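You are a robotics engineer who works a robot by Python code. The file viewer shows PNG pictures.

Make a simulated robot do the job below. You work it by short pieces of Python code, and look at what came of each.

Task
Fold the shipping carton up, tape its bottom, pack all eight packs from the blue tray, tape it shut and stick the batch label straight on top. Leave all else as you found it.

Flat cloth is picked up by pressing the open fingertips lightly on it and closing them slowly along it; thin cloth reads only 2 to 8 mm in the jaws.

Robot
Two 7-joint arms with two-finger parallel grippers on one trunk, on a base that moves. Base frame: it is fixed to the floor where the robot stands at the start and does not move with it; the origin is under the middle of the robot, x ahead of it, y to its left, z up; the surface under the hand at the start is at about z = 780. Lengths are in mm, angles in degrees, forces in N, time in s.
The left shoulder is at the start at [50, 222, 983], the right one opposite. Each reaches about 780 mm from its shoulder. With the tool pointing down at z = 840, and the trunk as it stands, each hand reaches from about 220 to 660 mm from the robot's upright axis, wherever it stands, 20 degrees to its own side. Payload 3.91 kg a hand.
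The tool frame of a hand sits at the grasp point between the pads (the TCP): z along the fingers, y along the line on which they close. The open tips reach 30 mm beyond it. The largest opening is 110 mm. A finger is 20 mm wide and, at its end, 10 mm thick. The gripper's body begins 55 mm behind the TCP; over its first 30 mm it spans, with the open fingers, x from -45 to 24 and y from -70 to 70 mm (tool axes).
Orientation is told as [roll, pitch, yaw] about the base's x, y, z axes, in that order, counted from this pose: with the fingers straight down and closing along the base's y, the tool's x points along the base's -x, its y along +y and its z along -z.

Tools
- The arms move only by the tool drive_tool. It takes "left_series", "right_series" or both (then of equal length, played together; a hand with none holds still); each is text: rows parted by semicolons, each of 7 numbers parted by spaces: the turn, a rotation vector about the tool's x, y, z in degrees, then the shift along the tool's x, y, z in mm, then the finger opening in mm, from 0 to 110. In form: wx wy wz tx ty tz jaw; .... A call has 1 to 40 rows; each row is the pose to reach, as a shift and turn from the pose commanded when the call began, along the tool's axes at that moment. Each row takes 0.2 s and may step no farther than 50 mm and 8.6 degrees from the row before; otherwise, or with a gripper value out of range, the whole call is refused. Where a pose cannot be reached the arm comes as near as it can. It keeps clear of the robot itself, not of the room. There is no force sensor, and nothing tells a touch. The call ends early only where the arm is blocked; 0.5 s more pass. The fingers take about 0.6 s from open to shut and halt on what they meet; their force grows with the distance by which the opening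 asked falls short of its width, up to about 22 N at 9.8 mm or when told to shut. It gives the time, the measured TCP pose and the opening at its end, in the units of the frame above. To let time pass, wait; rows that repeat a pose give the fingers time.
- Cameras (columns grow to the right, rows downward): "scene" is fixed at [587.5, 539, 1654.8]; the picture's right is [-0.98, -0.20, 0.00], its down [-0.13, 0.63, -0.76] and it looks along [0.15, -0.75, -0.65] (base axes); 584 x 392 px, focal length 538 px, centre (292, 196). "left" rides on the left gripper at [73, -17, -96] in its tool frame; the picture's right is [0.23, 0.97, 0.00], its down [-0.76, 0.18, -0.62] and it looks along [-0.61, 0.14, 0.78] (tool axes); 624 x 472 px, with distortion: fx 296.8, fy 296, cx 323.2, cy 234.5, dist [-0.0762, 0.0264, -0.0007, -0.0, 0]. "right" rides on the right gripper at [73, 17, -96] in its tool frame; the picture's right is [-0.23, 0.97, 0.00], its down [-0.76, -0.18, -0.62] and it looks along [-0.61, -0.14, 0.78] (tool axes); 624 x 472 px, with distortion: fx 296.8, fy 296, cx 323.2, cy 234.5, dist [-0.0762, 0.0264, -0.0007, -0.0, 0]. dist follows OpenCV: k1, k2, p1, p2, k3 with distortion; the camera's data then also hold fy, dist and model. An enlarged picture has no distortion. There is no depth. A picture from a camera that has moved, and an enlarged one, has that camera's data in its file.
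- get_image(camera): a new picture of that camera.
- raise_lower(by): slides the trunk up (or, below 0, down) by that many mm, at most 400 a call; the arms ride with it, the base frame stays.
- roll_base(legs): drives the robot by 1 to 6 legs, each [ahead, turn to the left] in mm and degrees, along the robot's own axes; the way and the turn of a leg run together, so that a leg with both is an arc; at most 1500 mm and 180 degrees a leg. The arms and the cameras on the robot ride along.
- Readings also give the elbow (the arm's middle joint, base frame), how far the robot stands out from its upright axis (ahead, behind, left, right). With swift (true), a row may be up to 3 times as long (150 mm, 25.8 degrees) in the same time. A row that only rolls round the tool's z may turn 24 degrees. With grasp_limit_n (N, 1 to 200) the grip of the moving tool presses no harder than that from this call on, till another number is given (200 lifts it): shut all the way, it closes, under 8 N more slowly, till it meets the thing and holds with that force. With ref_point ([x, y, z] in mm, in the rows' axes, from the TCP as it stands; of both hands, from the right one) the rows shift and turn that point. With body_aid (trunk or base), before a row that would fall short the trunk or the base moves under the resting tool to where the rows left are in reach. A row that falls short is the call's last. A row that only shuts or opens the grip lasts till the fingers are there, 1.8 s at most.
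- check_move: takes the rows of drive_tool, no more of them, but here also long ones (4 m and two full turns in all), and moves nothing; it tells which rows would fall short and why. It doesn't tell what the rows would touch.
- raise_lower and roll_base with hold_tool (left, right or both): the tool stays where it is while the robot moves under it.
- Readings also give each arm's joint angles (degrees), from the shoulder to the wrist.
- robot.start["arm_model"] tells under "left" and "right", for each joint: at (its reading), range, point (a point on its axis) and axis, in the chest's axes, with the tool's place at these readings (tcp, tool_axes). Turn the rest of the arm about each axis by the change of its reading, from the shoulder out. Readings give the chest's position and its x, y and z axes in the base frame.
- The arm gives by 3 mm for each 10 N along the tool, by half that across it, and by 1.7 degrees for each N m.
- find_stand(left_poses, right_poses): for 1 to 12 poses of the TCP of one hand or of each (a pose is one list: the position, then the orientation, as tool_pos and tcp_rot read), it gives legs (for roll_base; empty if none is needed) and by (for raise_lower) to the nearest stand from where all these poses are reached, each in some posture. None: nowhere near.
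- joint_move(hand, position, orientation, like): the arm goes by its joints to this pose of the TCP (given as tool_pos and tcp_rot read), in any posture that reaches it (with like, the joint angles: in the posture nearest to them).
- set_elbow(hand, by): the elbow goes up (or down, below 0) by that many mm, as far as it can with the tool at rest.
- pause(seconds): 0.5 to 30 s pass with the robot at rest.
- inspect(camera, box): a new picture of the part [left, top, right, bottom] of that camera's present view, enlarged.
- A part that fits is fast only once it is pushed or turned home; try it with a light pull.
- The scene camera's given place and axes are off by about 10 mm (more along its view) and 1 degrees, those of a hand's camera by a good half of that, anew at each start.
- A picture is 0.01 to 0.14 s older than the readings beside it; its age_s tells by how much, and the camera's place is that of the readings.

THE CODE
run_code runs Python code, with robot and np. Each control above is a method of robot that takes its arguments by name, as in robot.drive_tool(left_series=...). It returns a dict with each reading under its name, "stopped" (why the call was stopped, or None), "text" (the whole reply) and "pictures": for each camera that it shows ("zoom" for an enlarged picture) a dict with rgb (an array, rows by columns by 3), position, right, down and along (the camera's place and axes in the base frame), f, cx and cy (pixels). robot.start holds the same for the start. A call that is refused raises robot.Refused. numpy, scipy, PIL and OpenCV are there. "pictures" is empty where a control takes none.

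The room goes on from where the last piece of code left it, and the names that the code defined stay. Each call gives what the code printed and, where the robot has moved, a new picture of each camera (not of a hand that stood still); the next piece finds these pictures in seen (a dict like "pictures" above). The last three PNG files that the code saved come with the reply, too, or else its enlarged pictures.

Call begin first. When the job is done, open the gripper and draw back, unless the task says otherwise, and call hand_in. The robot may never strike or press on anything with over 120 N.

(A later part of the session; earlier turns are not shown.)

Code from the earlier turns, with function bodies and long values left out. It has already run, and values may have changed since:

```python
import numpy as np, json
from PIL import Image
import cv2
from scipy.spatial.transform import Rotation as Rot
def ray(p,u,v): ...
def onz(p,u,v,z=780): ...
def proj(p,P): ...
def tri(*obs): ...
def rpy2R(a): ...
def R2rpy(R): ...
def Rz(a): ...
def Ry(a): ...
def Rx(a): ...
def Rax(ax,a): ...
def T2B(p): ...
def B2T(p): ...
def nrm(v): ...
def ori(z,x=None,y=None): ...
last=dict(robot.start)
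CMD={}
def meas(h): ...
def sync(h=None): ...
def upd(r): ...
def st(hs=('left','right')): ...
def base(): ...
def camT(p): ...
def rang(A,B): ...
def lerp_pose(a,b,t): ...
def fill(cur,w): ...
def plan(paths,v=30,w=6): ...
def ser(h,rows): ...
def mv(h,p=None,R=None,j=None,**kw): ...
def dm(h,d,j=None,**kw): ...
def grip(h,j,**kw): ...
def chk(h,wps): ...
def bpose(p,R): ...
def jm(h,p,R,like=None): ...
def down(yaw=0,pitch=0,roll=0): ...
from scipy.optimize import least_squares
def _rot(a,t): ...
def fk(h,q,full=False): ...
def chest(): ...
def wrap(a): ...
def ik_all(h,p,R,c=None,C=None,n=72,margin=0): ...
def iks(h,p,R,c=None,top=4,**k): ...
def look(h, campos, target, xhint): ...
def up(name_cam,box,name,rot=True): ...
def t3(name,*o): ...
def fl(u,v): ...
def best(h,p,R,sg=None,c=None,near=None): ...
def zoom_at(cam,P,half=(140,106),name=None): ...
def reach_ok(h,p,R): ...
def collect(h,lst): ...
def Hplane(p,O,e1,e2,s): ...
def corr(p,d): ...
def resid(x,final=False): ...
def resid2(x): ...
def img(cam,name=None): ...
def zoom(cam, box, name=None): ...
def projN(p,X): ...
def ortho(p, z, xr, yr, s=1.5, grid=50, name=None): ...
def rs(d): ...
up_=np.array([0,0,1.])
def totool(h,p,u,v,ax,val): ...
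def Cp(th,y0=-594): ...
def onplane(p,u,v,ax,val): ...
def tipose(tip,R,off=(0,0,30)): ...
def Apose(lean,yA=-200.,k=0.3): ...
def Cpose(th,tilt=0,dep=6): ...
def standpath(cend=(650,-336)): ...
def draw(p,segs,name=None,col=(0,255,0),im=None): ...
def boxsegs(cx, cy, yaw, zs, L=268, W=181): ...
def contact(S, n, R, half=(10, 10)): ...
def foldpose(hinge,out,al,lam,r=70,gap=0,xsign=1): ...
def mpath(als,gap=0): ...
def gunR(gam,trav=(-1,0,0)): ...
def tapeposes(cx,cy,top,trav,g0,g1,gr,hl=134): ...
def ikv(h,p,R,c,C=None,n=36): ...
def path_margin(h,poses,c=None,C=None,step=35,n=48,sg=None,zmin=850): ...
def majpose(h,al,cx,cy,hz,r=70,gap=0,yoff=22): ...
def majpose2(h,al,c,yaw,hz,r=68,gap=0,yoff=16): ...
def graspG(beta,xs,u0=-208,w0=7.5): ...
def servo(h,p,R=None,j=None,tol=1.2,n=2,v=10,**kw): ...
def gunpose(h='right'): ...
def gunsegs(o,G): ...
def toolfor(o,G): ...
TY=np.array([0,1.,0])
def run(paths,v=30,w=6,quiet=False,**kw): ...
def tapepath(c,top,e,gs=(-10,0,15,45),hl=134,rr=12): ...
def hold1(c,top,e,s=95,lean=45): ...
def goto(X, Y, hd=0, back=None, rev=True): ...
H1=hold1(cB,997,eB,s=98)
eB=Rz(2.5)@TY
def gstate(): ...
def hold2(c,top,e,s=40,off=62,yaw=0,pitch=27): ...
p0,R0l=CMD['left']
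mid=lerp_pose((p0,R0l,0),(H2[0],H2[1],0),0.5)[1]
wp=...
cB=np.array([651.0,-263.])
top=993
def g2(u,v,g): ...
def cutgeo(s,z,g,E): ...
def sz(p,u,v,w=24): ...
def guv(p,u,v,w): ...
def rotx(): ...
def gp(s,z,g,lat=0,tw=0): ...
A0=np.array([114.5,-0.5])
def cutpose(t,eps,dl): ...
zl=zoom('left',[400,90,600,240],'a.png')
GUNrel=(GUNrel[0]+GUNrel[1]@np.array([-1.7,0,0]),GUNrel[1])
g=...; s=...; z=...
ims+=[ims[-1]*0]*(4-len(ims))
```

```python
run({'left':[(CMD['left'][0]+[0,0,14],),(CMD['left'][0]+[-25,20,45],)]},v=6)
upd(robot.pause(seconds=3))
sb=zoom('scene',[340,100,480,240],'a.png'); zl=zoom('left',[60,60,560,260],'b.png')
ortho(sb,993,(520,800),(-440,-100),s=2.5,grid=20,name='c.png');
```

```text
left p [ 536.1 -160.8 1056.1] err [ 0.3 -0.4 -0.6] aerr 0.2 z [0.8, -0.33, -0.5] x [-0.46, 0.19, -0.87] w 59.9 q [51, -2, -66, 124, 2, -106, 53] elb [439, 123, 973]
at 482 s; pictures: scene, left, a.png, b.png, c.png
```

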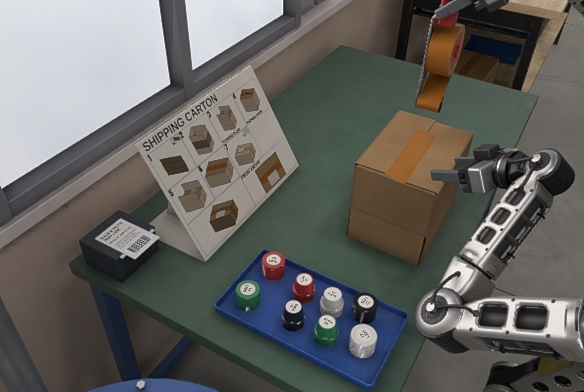

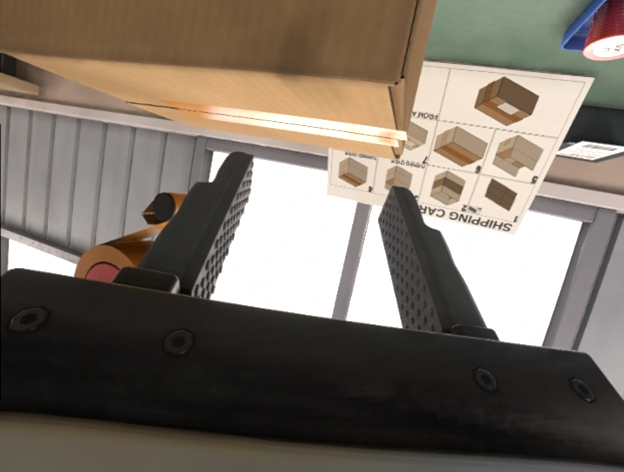

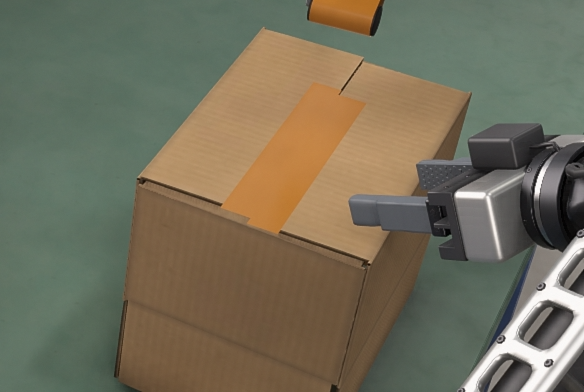

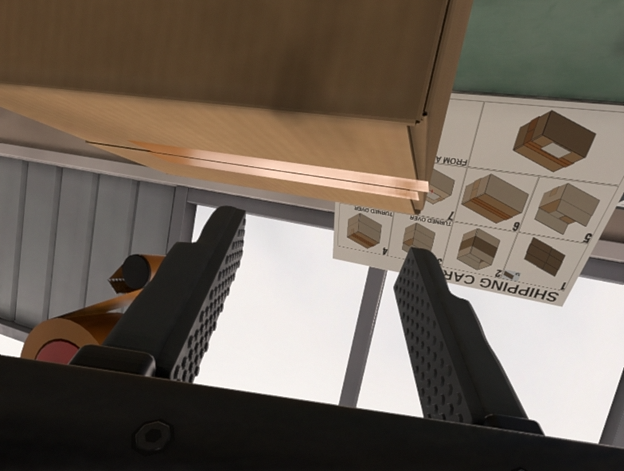

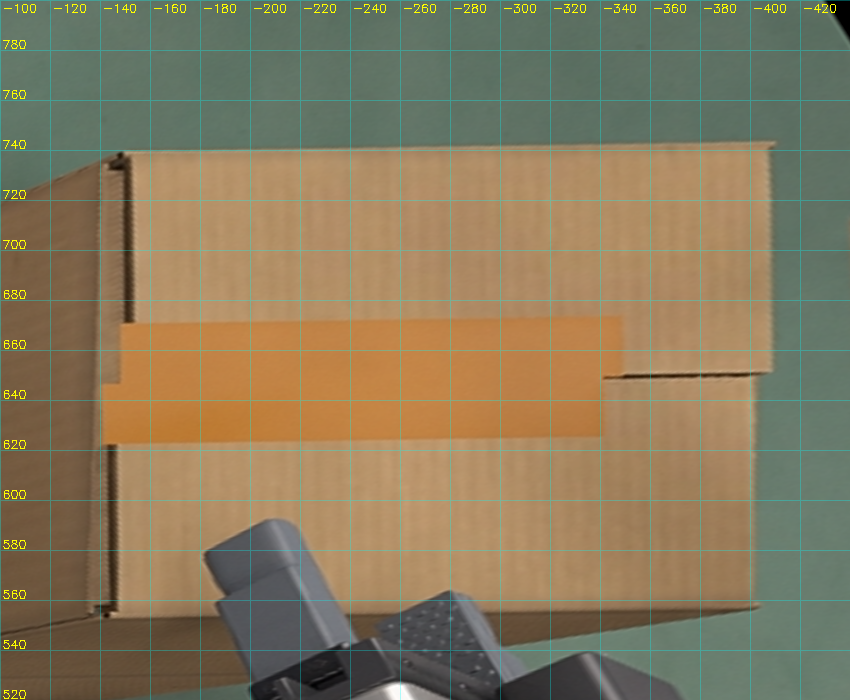

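```python
cB=np.array([648.3,-274.5]); eB=Rz(0.8)@TY; TW=-3.0
def startposes(g): return [gp(s,z,gg,0,t) for s,z,gg,t in [(-200,-50,g,TW),(-143,-50,g,TW),(-143,-20,g,TW),(-143,0,g,TW),(-134,12,g*0.6,0),(-130,12,g*0.3,0),(-120,12,0,0),(-60,12,9,0)]]
def endposes(g): return [gp(s,z,gg,0,t) for s,z,gg,t in [(40,12,9,0),(120,12,15,0),(134,12,g*0.4,0),(134,12,g*0.7,0),(140,8,g,TW),(143,-10,g,TW),(143,-45,g,TW),(148,-68,(g+42)/2,0),(148,-68,42,8)]]
c,C=chest(); print(c)
for g in (-45,-60,-70):
    m,q=path_margin('right',startposes(g),step=50); print('here',g,round(m),None if q is None else np.round(q[[1,-1]]).astype(int).tolist())
def search(fn,h='right',bxs=(90,150,210,270),bys=(-350,-275,-200,-125,-70,0,75,150,225),hds=(-30,-15,0,15,30),czs=(1000,1110,1220),top=6,**k):
    P_=fn; res=[]
    for bx in bxs:
        for by in bys:
            for hd in hds:
                for cz in czs:
                    m,q=path_margin(h,P_,np.array([bx,by,cz]),Rz(hd),n=24,step=55,**k)
                    if m>0: res.append((round(m),bx,by,hd,cz,int(np.sign(q[0,5]))))
    return sorted(res)[::-1][:top]
print(search(startposes(-60))); print(search(endposes(85))); print(search(startposes(-50)+[gp(-10,12,9)]+endposes(70)))
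```

```text
[ 152.5  -70.6 1153.2]
here -45 29 [[38, 92, -41, 80, -34, 45, -12], [138, 59, -110, 115, -104, 75, 51]]
here -60 29 [[13, 81, -16, 66, -26, 56, -18], [138, 59, -110, 115, -104, 75, 51]]
here -70 11 [[21, 51, 23, 54, -72, 80, -4], [84, 51, -43, 115, -124, 104, 39]]
[(40, 150, -200, -15, 1110, 1), (39, 210, -125, -30, 1110, 1), (39, 150, -125, -15, 1110, 1), (38, 90, -200, -15, 1220, 1), (37, 150, -125, -15, 1220, 1), (37, 150, -200, -15, 1220, 1)]
[(16, 90, 225, -15, 1000, 1), (14, 90, 225, 0, 1000, 1), (13, 150, 225, -15, 1000, 1), (13, 90, 225, -15, 1110, 1), (13, 90, 150, 0, 1000, 1), (12, 210, 225, -15, 1000, 1)]
[(4, 90, -125, 30, 1220, 1), (3, 90, -70, 15, 1220, 1), (3, 90, -70, 15, 1110, 1), (3, 90, -70, 15, 1000, 1), (1, 150, -70, 15, 1110, 1), (0, 150, -70, 15, 1000, 1)]
at 482 s; pictures: none, as the robot has not moved
```

```python
pf,Rf=gp(-250,110,-10)
mv('right',pf,Rf,v=20)
m,q=path_margin('right',[(pf,Rf),gp(-240,40,-35),gp(-215,-30,-55)]+startposes(-60),step=50,sg=1); print(m); print(np.round(q).astype(int))
jm('right',pf,Rf,like=q[0])
H1=hold1(cB,993,eB,s=20,lean=42); p0,R0l=CMD['left']
mid=lerp_pose((p0,R0l,0),(H1[0],H1[1],0),0.5)[1]
wp=[([560,-130,1090],mid,80),(H1[0]+[0,20,50],H1[1],90),(H1[0]+[0,0,6],H1[1],90)]
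if 'every' in chk('left',wp)['text']: run({'left':wp},v=15,w=5)
```

```text
!! right hand out of reach, approached as far as the arm can : row 11 (row 11: joint 7 at its end (1 is at the shoulder); short by 18.0 mm and 1.0 degrees)
right p [ 655.  -555.3 1293.3] err [0. 0. 0.] aerr 0.0 z [0.76, 0.1, -0.64] x [0.65, -0.1, 0.75] w 21.7 q [117, 71, -71, 74, 89, -85, -172] elb [307, -566, 1212]
Traceback (most recent call last):
  File "code113", line 3, in <module>
    mv('right',pf,Rf,v=20)
    ~~^^^^^^^^^^^^^^^^^^^^
  File "code6", line 42, in mv
    def mv(h,p=None,R=None,j=None,**kw): return run({h:[(p,R,j)]},**kw)
                                                ~~~^^^^^^^^^^^^^^^^^^^^
  File "code72", line 16, in run
    raise RuntimeError('move ended early')
RuntimeError: move ended early
at 485 s; pictures: scene, right
```

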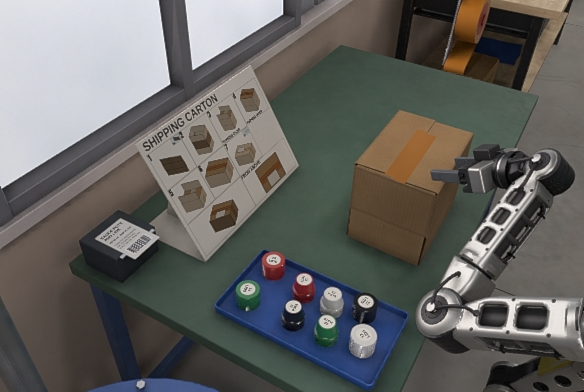

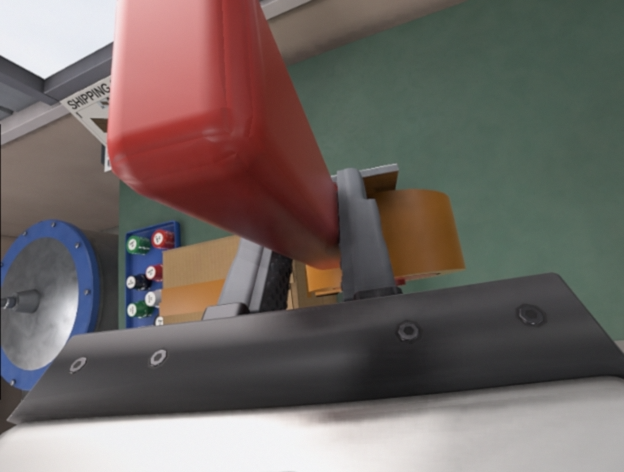

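```python
pf,Rf=gp(-240,105,-10)
m,q=path_margin('right',[(pf,Rf),gp(-235,40,-35),gp(-215,-30,-55)]+startposes(-60),step=50,sg=1); print(m); print(np.round(q).astype(int))
jm('right',pf,Rf,like=q[0])
H1=hold1(cB,993,eB,s=20,lean=42); p0,R0l=CMD['left']
mid=lerp_pose((p0,R0l,0),(H1[0],H1[1],0),0.5)[1]
wp=[([560,-130,1090],mid,80),(H1[0]+[0,20,50],H1[1],90),(H1[0]+[0,0,6],H1[1],90)]
if 'every' in chk('left',wp)['text']: run({'left':wp},v=15,w=5)
```

```text
29.01809060616813
[[ 126   72  -84   69  -84   82    3]
 [  82   75  -45   52  -71   80   -7]
 [  55   67  -22   33  -59   83  -18]
 [  33   65   -2   42  -59   78  -14]
 [  13   61   16   66  -65   70   -2]
 [  15   63   17   67  -66   71    2]
 [  17   64   17   68  -67   72    5]
 [  34   76   -1   84  -78   70   13]
 [  63   79  -29   97  -91   73   23]
 [  98   73  -63  109 -105   80   33]
 [ 137   59 -110  115 -104   75   52]]
Traceback (most recent call last):
  File "code114", line 4, in <module>
    jm('right',pf,Rf,like=q[0])
    ~~^^^^^^^^^^^^^^^^^^^^^^^^^
  File "code6", line 52, in jm
    r=upd(robot.joint_move(hand=h,position=P,orientation=O,**kw)); sync(h);
          ~~~~~~~~~~~~~~~~^^^^^^^^^^^^^^^^^^^^^^^^^^^^^^^^^^^^^^
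Refused: it found no way there; nothing moved
at 485 s; pictures: scene
```

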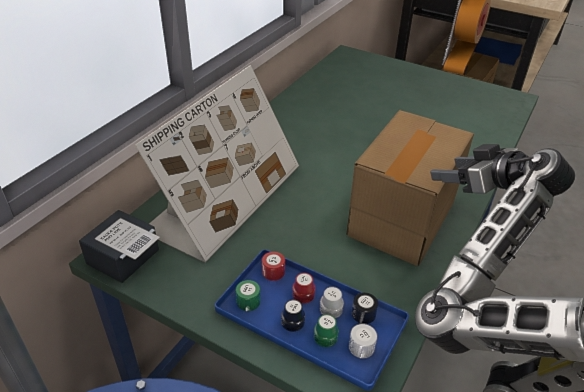

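```python
def fkT(h,q):
    c,C=chest(); p,R=fk(h,q); return c+C@p,C@R
def jq(h,q):
    p,R=fkT(h,q); return jm(h,p,R,like=q)
q0=np.array(last['right_joint angles']); 
steps=[np.array([75,75,-50,85,70,-25,-160.]),np.array([75,75,-50,85,-80,25,-10.])]
prev=q0
for qq in steps+[q[0]]:
    for t in (0.33,0.66,1):
        p,R=fkT('right',prev+(qq-prev)*t); print(p,'roller',p+R@GUNrel[0])
    prev=qq
```

```text
[ 704.8 -563.5 1279.1] roller [ 753.3 -500.3 1089.3]
[ 736.1 -565.7 1269.5] roller [ 829.5 -505.9 1096.1]
[ 748.2 -557.7 1264.2] roller [ 879.6 -498.2 1117.3]
[ 735.8 -565.8 1330. ] roller [ 911.7 -507.8 1240.2]
[ 728.6 -516.9 1332.5] roller [ 889.3 -427.5 1239.9]
[ 742.5 -516.7 1265.2] roller [ 860.4 -437.1 1116.4]
[ 732.9 -529.5 1268.7] roller [ 812.9 -455.  1094.3]
[ 703.7 -552.6 1277.4] roller [ 743.9 -483.6 1087.7]
[ 651.5 -583.4 1291.7] roller [ 651.8 -514.2 1097.9]
at 485 s; pictures: none, as the robot has not moved
```

```python
for qq in steps: jq('right',qq)
jm('right',pf,Rf,like=q[0])
H1=hold1(cB,993,eB,s=20,lean=42); p0,R0l=CMD['left']
mid=lerp_pose((p0,R0l,0),(H1[0],H1[1],0),0.5)[1]
wp=[([560,-130,1090],mid,80),(H1[0]+[0,20,50],H1[1],90),(H1[0]+[0,0,6],H1[1],90)]
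if 'every' in chk('left',wp)['text']: run({'left':wp},v=15,w=5)
```

```text
Traceback (most recent call last):
  File "code116", line 2, in <module>
    for qq in steps: jq('right',qq)
                     ~~^^^^^^^^^^^^
  File "code115", line 5, in jq
    p,R=fkT(h,q); return jm(h,p,R,like=q)
                         ~~^^^^^^^^^^^^^^
  File "code6", line 52, in jm
    r=upd(robot.joint_move(hand=h,position=P,orientation=O,**kw)); sync(h);
          ~~~~~~~~~~~~~~~~^^^^^^^^^^^^^^^^^^^^^^^^^^^^^^^^^^^^^^
Refused: it found no way there; nothing moved
at 485 s; pictures: scene
```

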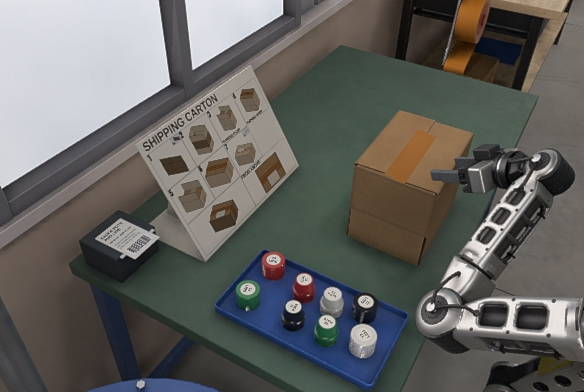

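```python
p,R=fkT('right',steps[0]); 
if 'every' in chk('right',[(p,R)])['text']: mv('right',p,R,v=15,w=5)
qn=np.array(last['right_joint angles']); qt=qn.copy(); qt[4]-=180; qt[5]*=-1; qt[6]+=180; print(qt)
try: jq('right',qt)
except robot.Refused as e: print(e)
```

```text
every row is in reach
right p [ 745.2 -558.  1264.1] err [-3.  -0.2 -0.1] aerr 0.5 z [1.0, 0.03, 0.0] x [0.0, -0.14, 0.99] w 21.7 q [94, 78, -74, 85, 72, -21, -156] elb [286, -580, 1164]
[  93.8   77.8  -73.6   85.4 -108.2   20.9   24.4]
it found no way there; nothing moved
at 487 s; pictures: scene, right
```

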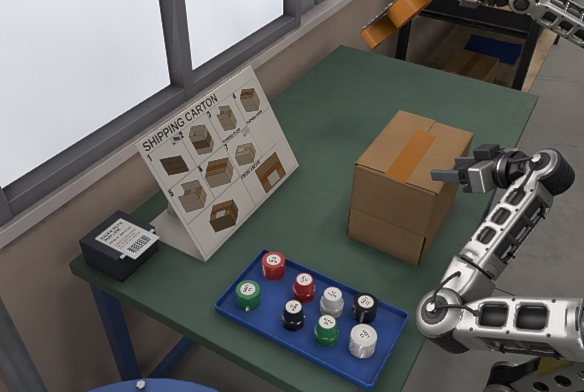

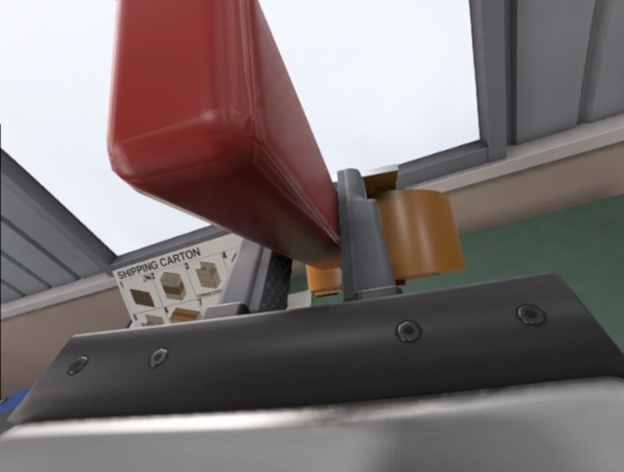

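```python
def qmove(h,dq=None,setq=None,n=1,w=6):
    q_=np.array(last[h+'_joint angles']); qt=q_.copy()
    if dq:
        for k,v in dq.items(): qt[k]+=v
    if setq:
        for k,v in setq.items(): qt[k]=v
    p0,R0_=fkT(h,q_); wp=[]
    for i in range(n):
        p,R=fkT(h,q_+(qt-q_)*(i+1)/n); wp.append((CMD[h][0]+p-p0,R@R0_.T@CMD[h][1]))
    run({h:wp},v=40,w=w,quiet=True); print(np.round(last[h+'_joint angles']))
qmove('right',setq={5:-10}); qmove('right',setq={5:-3.5}); qmove('right',setq={5:4},w=8.4)
if last['right_joint angles'][5]>0:
    qmove('right',setq={5:20},n=3)
```

```text
[  91.   78.  -71.   86.   68.  -10. -152.]
[  94.   78.  -74.   86.   74.   -3. -158.]
[  91.   78.  -70.   86.   74.    3. -158.]
[  88.   77.  -65.   85.   70.   19. -155.]
at 491 s; pictures: scene, right
```

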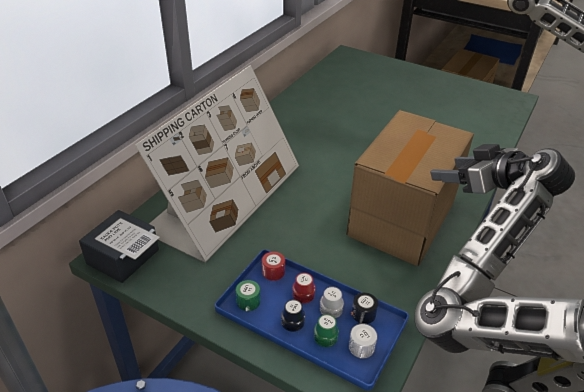

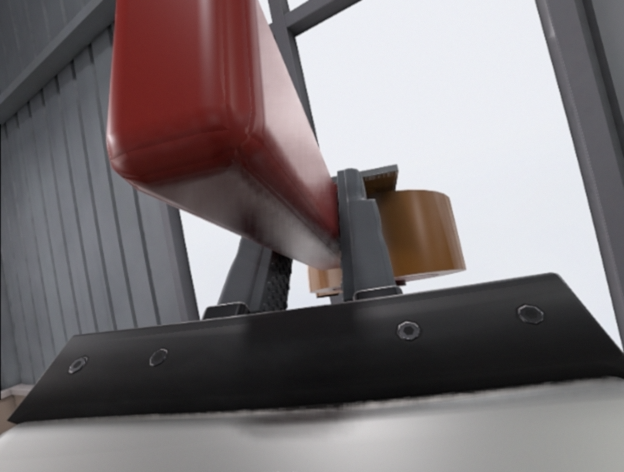

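```python
for i in range(4): qmove('right',dq={4:-38,6:38},setq={5:24},n=5)
if 'every' in chk('right',[(pf,Rf),gp(-235,40,-35),gp(-215,-30,-55)])['text']: mv('right',pf,Rf,v=15,w=5)
H1=hold1(cB,993,eB,s=20,lean=42); p0,R0l=CMD['left']
mid=lerp_pose((p0,R0l,0),(H1[0],H1[1],0),0.5)[1]
wp=[([560,-130,1090],mid,80),(H1[0]+[0,20,50],H1[1],90),(H1[0]+[0,0,6],H1[1],90)]
if 'every' in chk('left',wp)['text']: run({'left':wp},v=15,w=5)
```

```text
[  97.   78.  -77.   86.   40.   25. -123.]
[109.  78. -92.  85.  10.  25. -91.]
[ 122.   77. -108.   84.  -17.   23.  -61.]
[ 137.   75. -127.   85.  -45.   21.  -30.]
every row is in reach
right p [ 648.  -582.9 1294.2] err [-3.3  0.7  2.3] aerr 0.8 z [0.77, 0.12, -0.63] x [0.64, -0.13, 0.76] w 21.7 q [150, 70, -116, 69, -73, 75, 2] elb [269, -567, 1246]
every row is in reach
left p [ 646.6 -235.7 1026.2] err [-1.1 -1.2 -1.8] aerr 0.1 z [0.01, -0.67, -0.74] x [-0.01, 0.74, -0.67] w 89.1 q [68, -8, -48, 66, 70, -81, -31] elb [478, 96, 1055]
at 505 s; pictures: scene, right, left
```

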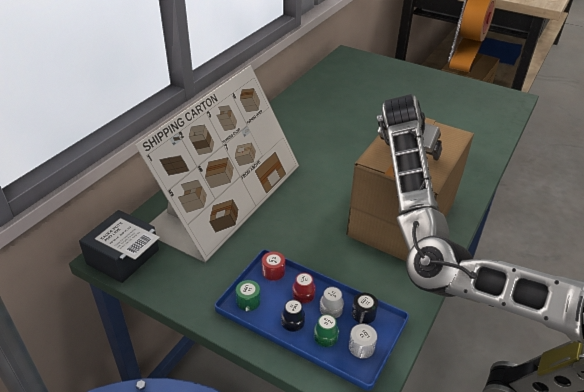

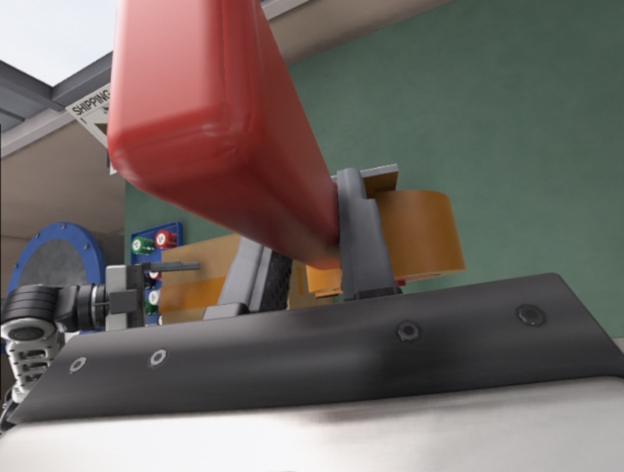

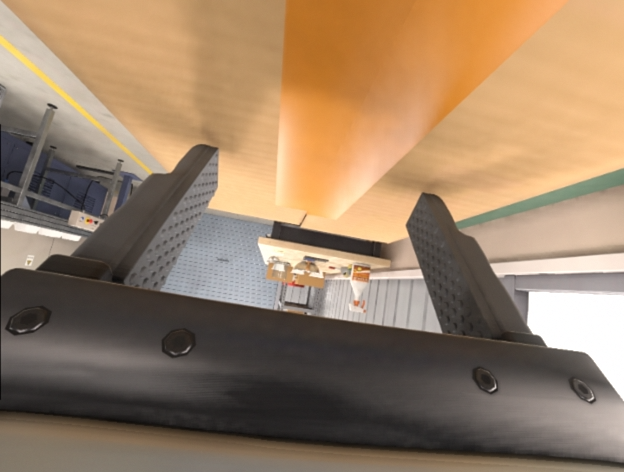

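```python
mv('left',H1[0]+[0,0,-6],v=3)
r=upd(robot.set_elbow(hand='right',by=-90)); st('right')
wp=[gp(-235,40,-35,0,TW),gp(-215,-30,-55,0,TW),gp(-175,-52,-60,0,TW)]
if 'every' in chk('right',wp+startposes(-60)[1:])['text']: run({'right':wp},v=15,w=4)
gstate()
```

```text
left p [ 647.3 -236.3 1022.5] err [-0.4 -1.8  6.5] aerr 0.6 z [0.01, -0.68, -0.74] x [-0.01, 0.74, -0.68] w 89.0 q [67, -8, -48, 66, 69, -80, -32] elb [477, 102, 1050]
right p [ 647.6 -581.8 1292.9] err [-3.7  1.8  1. ] aerr 0.3 z [0.76, 0.12, -0.63] x [0.65, -0.13, 0.75] w 21.7 q [86, 51, -4, 69, -128, 110, -5] elb [392, -521, 1159]
every row is in reach
right p [ 640.7 -640.9 1013.6] err [-1.3  1.4  0.9] aerr 0.1 z [0.79, 0.53, -0.32] x [0.62, -0.69, 0.38] w 21.7 q [31, 50, 32, 54, -93, 90, -4] elb [313, -528, 1002]
roller s -173.5 z -50.8 lat -1.3 gam -60.1 rot [ 0.1 -0.   0. ] err [-1.3  1.4  0.9] w 21.7 q7 -4.5 | L err [ 0.1 -1.8  6.5]
at 514 s; pictures: scene, right, left
```

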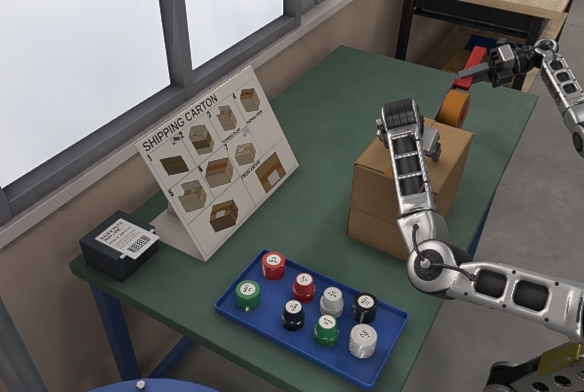

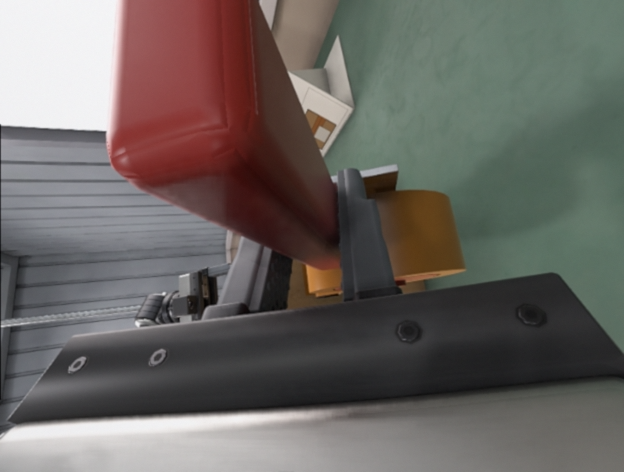

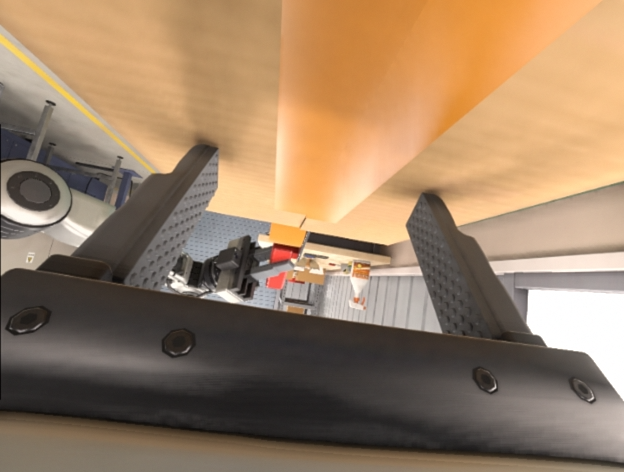

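```python
def press_to(z,g,s0,target,sgn,tw,step=1.5,smax=14):
    s=s0
    for i in range(int(smax/step)):
        s+=sgn*step; run({'right':[gp(s,z,g,0,tw)]},v=3,quiet=True); r_=rotx(); print('%.1f:%.2f'%(s,r_),end=' ')
        if abs(r_)>=target or last['right_width']>22.4: break
    print(); gstate(); return s
run({'right':[gp(-156,-52,-60,0,TW)]},v=6,quiet=True)
s=press_to(-52,-60,-156,0.55,1,TW,step=2,smax=20)
run({'right':[gp(s,-52,-60,0,TW)]*3+[gp(s,-42,-60,0,TW)]},v=3,quiet=True); gstate()
run({'right':[gp(s-25,-42,-60,0,TW)]},v=4,quiet=True); gstate()
zoom('right',[250,240,450,330],'a.png');
```

```text
-154.0:-0.20 -152.0:-0.33 -150.0:-0.59 
roller s -153.2 z -53.9 lat -1.3 gam -59.4 rot [-0.6 -0.  -0.4] err [-2.5 -2.4  0. ] w 21.7 q7 0.3 | L err [ 0.1 -1.8  6.5]
roller s -151.3 z -45.3 lat -1.7 gam -59.2 rot [-0.8  0.2 -0.2] err [-2.1 -0.3 -0.7] w 22.0 q7 1.5 | L err [ 0.1 -1.8  6.5]
roller s -173.1 z -41.7 lat -2.3 gam -60.3 rot [ 0.4 -0.   0.2] err [-1.7  1.4 -1. ] w 22.1 q7 -2.8 | L err [ 0.1 -1.8  6.5]
at 521 s; pictures: scene, right, a.png
```

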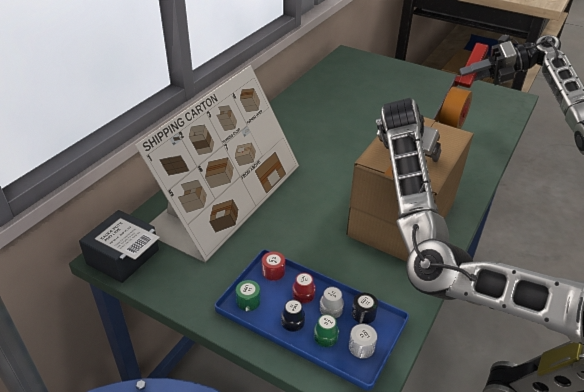

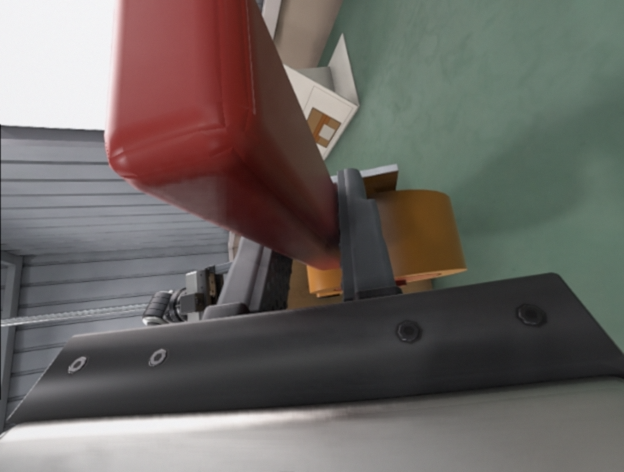

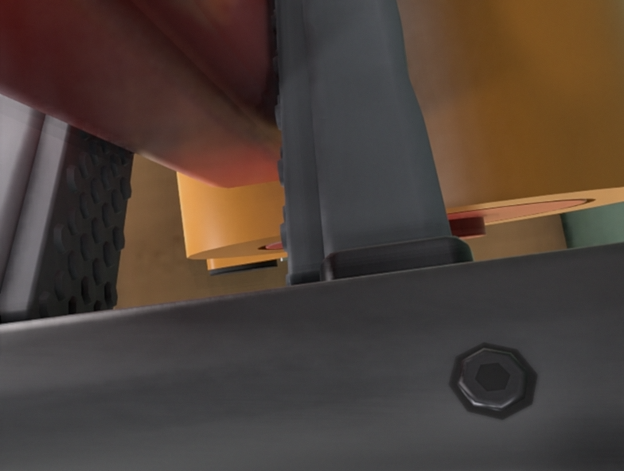

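```python
run({'right':[gp(-175,35,-55,0,TW)]},v=6,quiet=True); gstate()
zoom('scene',[410,70,490,150],'a.png'); zoom('left',[240,190,350,280],'b.png');
```

```text
roller s -173.8 z 36.6 lat -2.4 gam -55.5 rot [0.5 0.2 0.2] err [-1.5  0.3 -0.1] w 22.1 q7 7.1 | L err [ 0.1 -1.8  6.5]
at 524 s; pictures: scene, right, a.png, b.png
```

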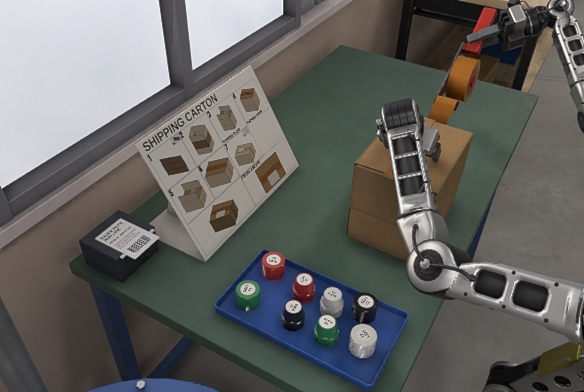

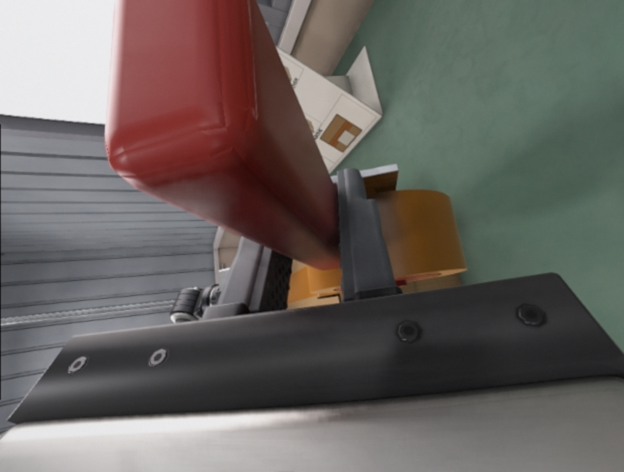

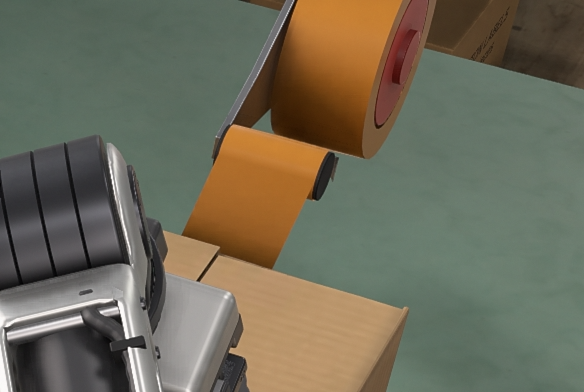

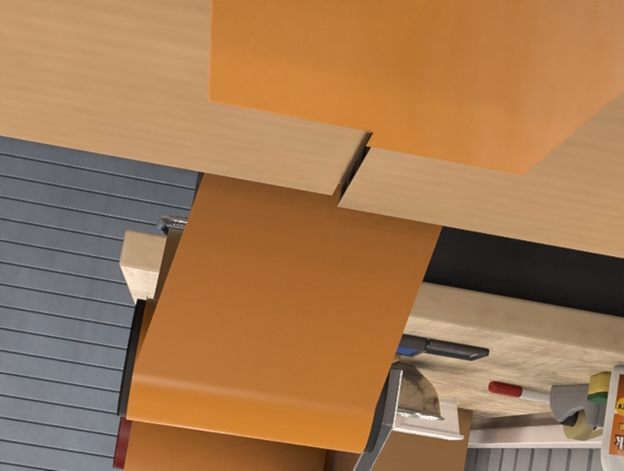

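```python
run({'right':[gp(-165,0,-60,0,TW),gp(-162,-48,-60,0,TW)]},v=6,quiet=True)
for s,z,g,t in [(-149,-48,-60,TW),(-149,-38,-60,TW),(-149,-28,-60,TW),(-149,-18,-60,TW),(-149,-9,-60,TW),(-149,-3,-55,TW),(-147.5,2,-45,TW),(-144,6,-30,-2),(-139,8,-18,-1),(-133,8,-8,0),(-122,8,0,0),(-108,8,6,0),(-92,8,9,0)]:
    run({'right':[gp(s,z,g,1,t)]},v=3,w=2.5,quiet=True); print(s,z,g,end=' '); gstate()
zoom('scene',[400,80,490,170],'a.png'); zoom('right',[240,200,520,330],'b.png');
```

```text
-149 -48 -60 roller s -152.3 z -48.1 lat 0.5 gam -59.5 rot [-0.5 -0.1 -0.3] err [-1.7 -2.6  1.4] w 22.1 q7 1.2 | L err [ 0.1 -1.8  6.5]
-149 -38 -60 roller s -152.6 z -41.8 lat 0.6 gam -59.2 rot [-0.8  0.1 -0.5] err [-1.8 -2.5 -1.2] w 22.2 q7 2.4 | L err [ 0.3 -1.4  6.4]
-149 -28 -60 roller s -151.4 z -30.9 lat -1.0 gam -59.1 rot [-0.8  0.1 -0.4] err [-3.2 -1.2 -0.1] w 22.3 q7 3.7 | L err [ 0.4 -1.4  6.4]
-149 -18 -60 roller s -150.6 z -21.0 lat -1.4 gam -59.3 rot [-0.7  0.1 -0.2] err [-3.  -0.8 -0.8] w 22.2 q7 5.0 | L err [ 0.4 -1.4  6.4]
-149 -9 -60 roller s -150.9 z -11.1 lat -0.6 gam -59.2 rot [-0.7 -0.  -0.3] err [-2.7 -1.   0.3] w 22.2 q7 6.2 | L err [ 0.4 -1.4  6.4]
-149 -3 -55 roller s -150.2 z -3.7 lat 0.5 gam -54.8 rot [-0.2 -0.1 -0.4] err [-2.1 -0.8 -0.1] w 22.2 q7 8.4 | L err [ 0.4 -1.4  6.4]
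-147.5 2 -45 roller s -148.9 z 2.5 lat -0.7 gam -44.8 rot [-0.2 -0.1  0. ] err [-1.9 -1.   1. ] w 22.2 q7 11.9 | L err [ 0.4 -1.4  6.4]
-144 6 -30 roller s -144.5 z 5.5 lat -2.3 gam -29.5 rot [-0.5 -0.  -0.2] err [-3.9  0.8  0.7] w 22.7 q7 16.1 | L err [ 0.4 -1.3  6.4]
-139 8 -18 roller s -139.9 z 10.9 lat -1.1 gam -17.8 rot [-0.2 -0.3 -0.1] err [-3.4 -0.2  3.2] w 22.8 q7 19.1 | L err [ 0.4 -1.3  6.4]
-133 8 -8 roller s -137.7 z 10.6 lat -0.2 gam -7.0 rot [-1.  -0.5 -0.2] err [-3.1 -1.2  3.6] w 23.0 q7 20.9 | L err [ 0.4 -1.3  6.4]
-122 8 0 roller s -125.8 z 9.9 lat 0.1 gam 0.9 rot [-0.9 -0.6 -0.2] err [-3.2 -0.5  2.4] w 24.4 q7 23.6 | L err [ 0.2 -1.2  6.4]
-108 8 6 roller s -110.7 z 10.7 lat -4.1 gam 6.3 rot [-0.3  0.2 -0.2] err [-4.4 -1.8  2.8] w 25.5 q7 28.8 | L err [ 0.5 -1.3  6.4]
-92 8 9 roller s -87.5 z 13.5 lat -1.4 gam 8.1 rot [ 0.9 -0.6  0. ] err [-4.6  1.1  5.4] w 22.0 q7 33.1 | L err [-1.3 -0.   6.5]
at 559 s; pictures: scene, right, a.png, b.png
```

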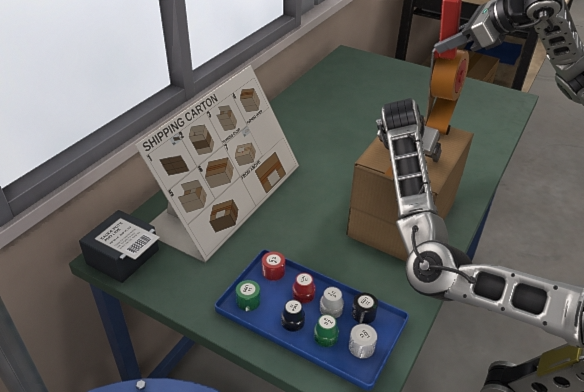

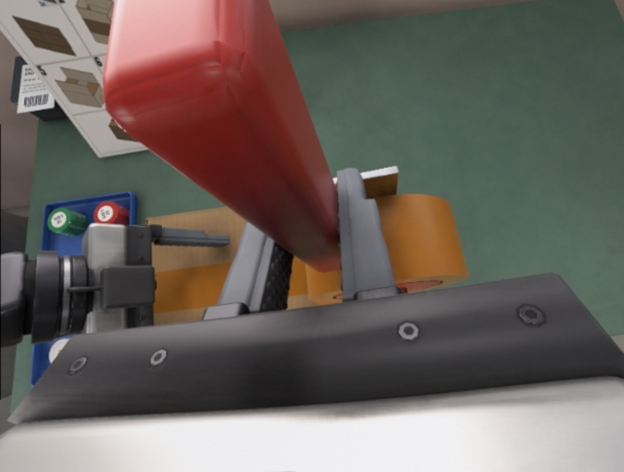

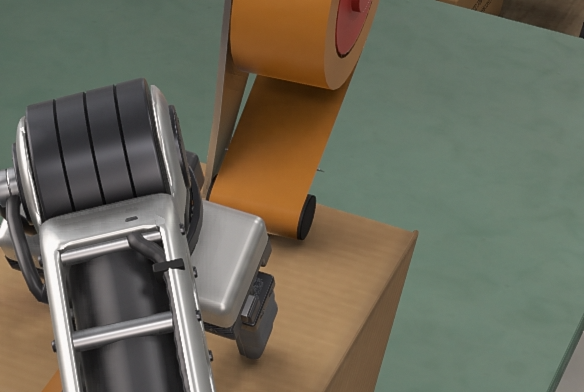

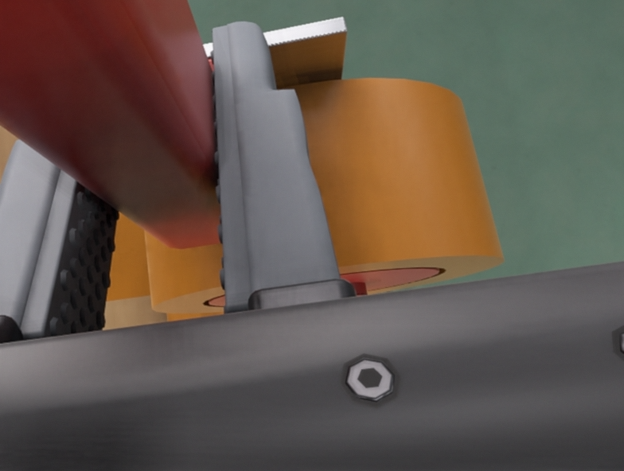

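```python
dm('right',[0,0,14],v=3); gstate()
v1=zoom('scene',[400,0,500,150],'a.png'); v2=zoom('left',[220,170,380,310],'b.png'); v3=img('right')
sg=gunsegs(*gunpose())
Image.fromarray(np.hstack([cv2.copyMakeBorder(draw(v1,sg),0,471-392,0,0,0),draw(v2,sg),draw(v3,sg)[:471]])).save('c.png')
```

```text
right p [ 648.7 -369.  1221.4] err [-0.7 -0.3  0.6] aerr 0.5 z [0.76, -0.09, -0.64] x [0.65, 0.12, 0.75] w 22.0 q [86, 54, -41, 111, -121, 104, 33] elb [387, -524, 1142]
roller s -90.8 z 22.6 lat -0.5 gam 8.6 rot [ 0.4  0.2 -0.2] err [-0.7 -0.3  0.6] w 22.0 q7 33.1 | L err [-1.1 -0.1  6.5]
at 560 s; pictures: scene, right, a.png, b.png, c.png
```

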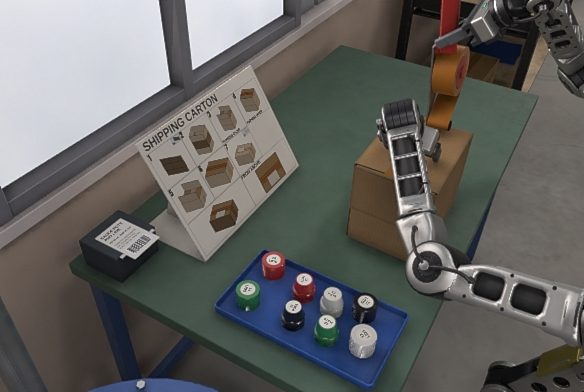

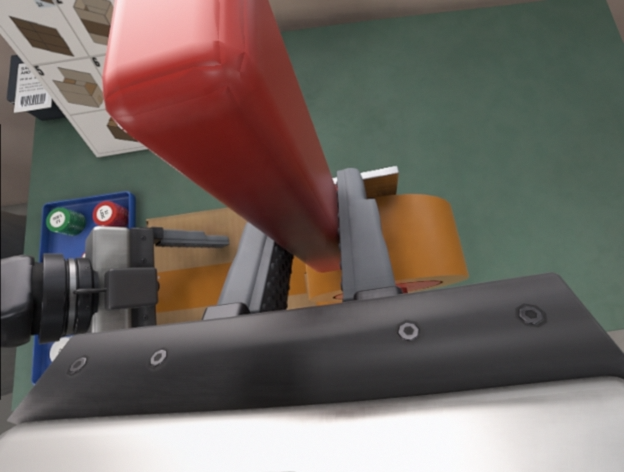

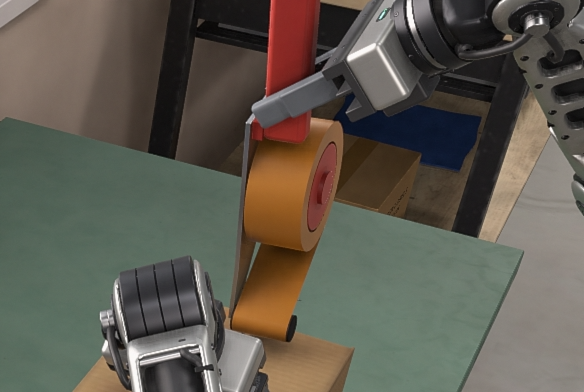

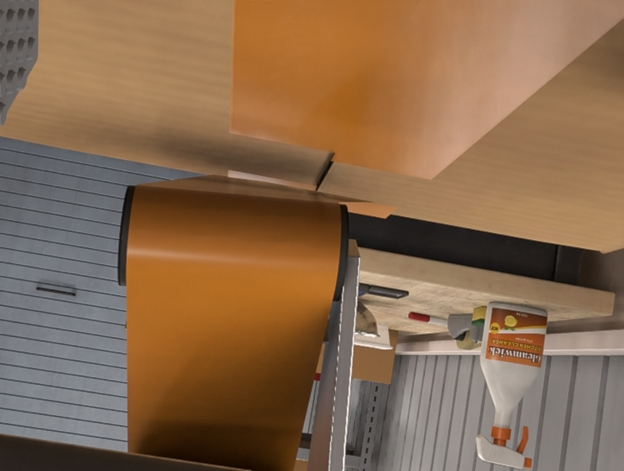

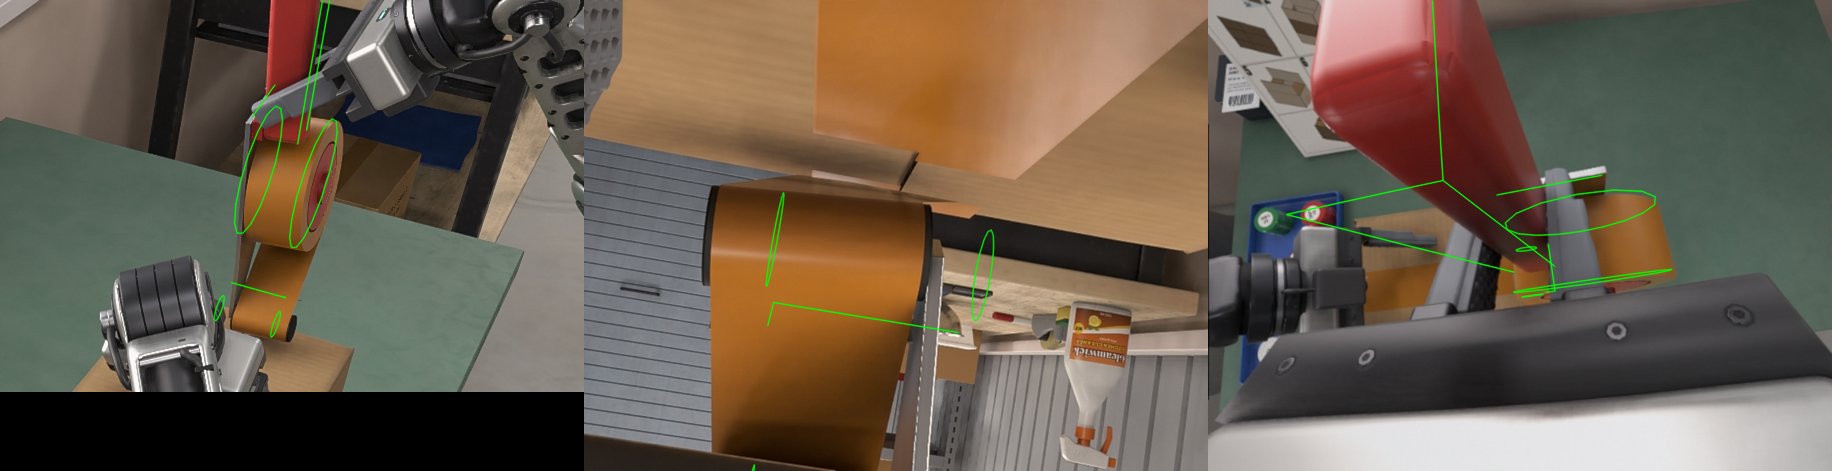

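```python
def fitgun(obs,apply=True):
    global GUNrel
    p,R=meas('right'); piv=np.array([-203,32,0.])
    def mk(x):
        dR=Rot.from_rotvec(np.radians(x[3:])).as_matrix(); G=GUNrel[1]@dR; o=GUNrel[0]+GUNrel[1]@(piv+x[:3])-G@piv; return o,G
    def rs(x):
        o,G=mk(x); r=[]
        for cam,X,uv,wt in obs:
            P_=p+R@(o+G@np.array(X,float)); d=np.linalg.norm(P_-cam['position']); r+=list((projN(cam,P_)[0]-uv)/cam['f']*d*wt)
        return np.array(r+list(x/np.array([8,2,8,2,10,2])))
    s_=least_squares(rs,np.zeros(6)); print('x',s_.x,'res',rs(s_.x)[:-6])
    if apply: GUNrel=mk(s_.x)
fitgun([(v1,(0,0,27.5),(292,328),0.4),(v1,(-105.3,60.8,29.4),(329,187),0.4),(v1,(-180,20,-25),(248,121),0.3),(v2,(0,0,27.5),(126,235),1),(v2,(0,0,-27),(342,253),1),(v3,(-180,74,-24),(398,171),0.7),(v3,(-291,42,13),(226,68),0.7),(v3,(-291,22,13),(108,112),0.7)])
sg=gunsegs(*gunpose())
Image.fromarray(np.hstack([cv2.copyMakeBorder(draw(v1,sg),0,471-392,0,0,0),draw(v2,sg),draw(v3,sg)[:471]])).save('c.png'); gstate()
print(onz(v2,228,176,993),onz(v2,229,170,993),onz(v2,230,133,993),onz(v2,318,190,993),onz(v2,332,153,993))
```

```text
x [ 2.6  1.2 -5.9  0.8 -6.3  0.8] res [ 0.9 -0.9 -0.9 -1.1 -0.1 -0.1 -0.6  0.3  1.  -0.4 -0.7  1.3  0.3  0.6 -0.1 -0.5]
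roller s -94.9 z 21.4 lat -16.6 gam 9.3 rot [ 0.4  0.2 -0.2] err [-0.7 -0.3  0.6] w 22.0 q7 33.1 | L err [-1.1 -0.1  6.5]
[ 627.1 -398.4  993. ] [ 627.2 -389.   993. ] [ 626.5 -343.6  993. ] [ 652.1 -393.8  993. ] [ 649.8 -343.8  993. ]
at 560 s; pictures: c.png
```

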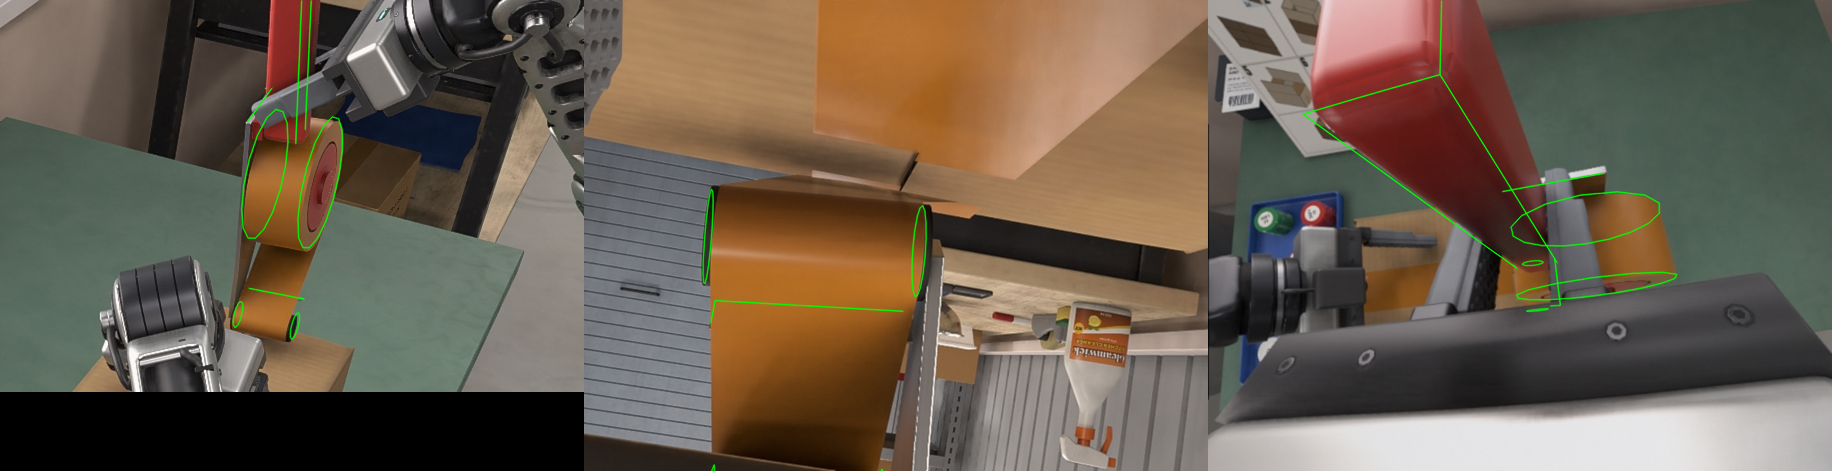

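```python
run({'right':[gp(-100,24,9,0),gp(-122,20,9,1)]},v=5,w=2.5,quiet=True); gstate()
for s,z in [(-122,12),(-122,8),(-110,8),(-98,8),(-86,8),(-74,8),(-60,8),(-45,8)]:
    run({'right':[gp(s,z,9,2)]},v=3,w=2.5,quiet=True); print(s,z,end=' '); gstate()
    if last['right_width']>23: break
v1=zoom('scene',[400,80,490,170],'a.png'); zoom('right',[300,180,620,330],'b.png');
```

```text
roller s -120.3 z 21.0 lat -0.7 gam 8.7 rot [0.3 0.1 0.1] err [-1.4  0.5  1. ] w 22.0 q7 30.5 | L err [-1.1 -0.1  6.5]
-122 12 roller s -118.3 z 12.3 lat 0.3 gam 8.7 rot [0.3 0.1 0. ] err [-1.4  2.5  0.3] w 22.0 q7 31.3 | L err [-1.  -0.   6.5]
-122 8 roller s -119.0 z 11.5 lat 0.7 gam 8.5 rot [ 0.5 -0.2 -0. ] err [-2.   1.1  3.5] w 22.0 q7 31.5 | L err [-1.1 -0.1  6.5]
-110 8 roller s -108.5 z 12.0 lat -1.5 gam 9.0 rot [ 0.  -0.3 -0.2] err [-4.6  1.4  4. ] w 22.0 q7 33.0 | L err [-1.2 -0.   6.5]
-98 8 roller s -96.8 z 12.2 lat -0.4 gam 9.0 rot [ 0.  -0.3 -0.2] err [-3.5  1.1  4.2] w 22.0 q7 34.6 | L err [-1.2 -0.   6.5]
-86 8 roller s -85.4 z 12.7 lat -1.0 gam 8.9 rot [ 0.1 -0.2  0. ] err [-3.7  0.4  4.7] w 22.0 q7 36.2 | L err [-1.2 -0.   6.5]
-74 8 roller s -70.5 z 11.8 lat -0.7 gam 9.0 rot [-0.  -0.3 -0.2] err [-3.8  3.6  3.8] w 22.0 q7 37.8 | L err [-1.2 -0.   6.5]
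-60 8 roller s -59.2 z 12.5 lat -0.8 gam 8.9 rot [ 0.1 -0.1 -0. ] err [-3.1  0.4  4.5] w 22.0 q7 39.2 | L err [-1.2 -0.   6.5]
-45 8 roller s -41.6 z 11.7 lat -2.3 gam 8.9 rot [ 0.1 -0.1 -0. ] err [-4.6  3.1  3.7] w 22.0 q7 41.3 | L err [-1.2 -0.   6.5]
at 571 s; pictures: scene, right, a.png, b.png
```

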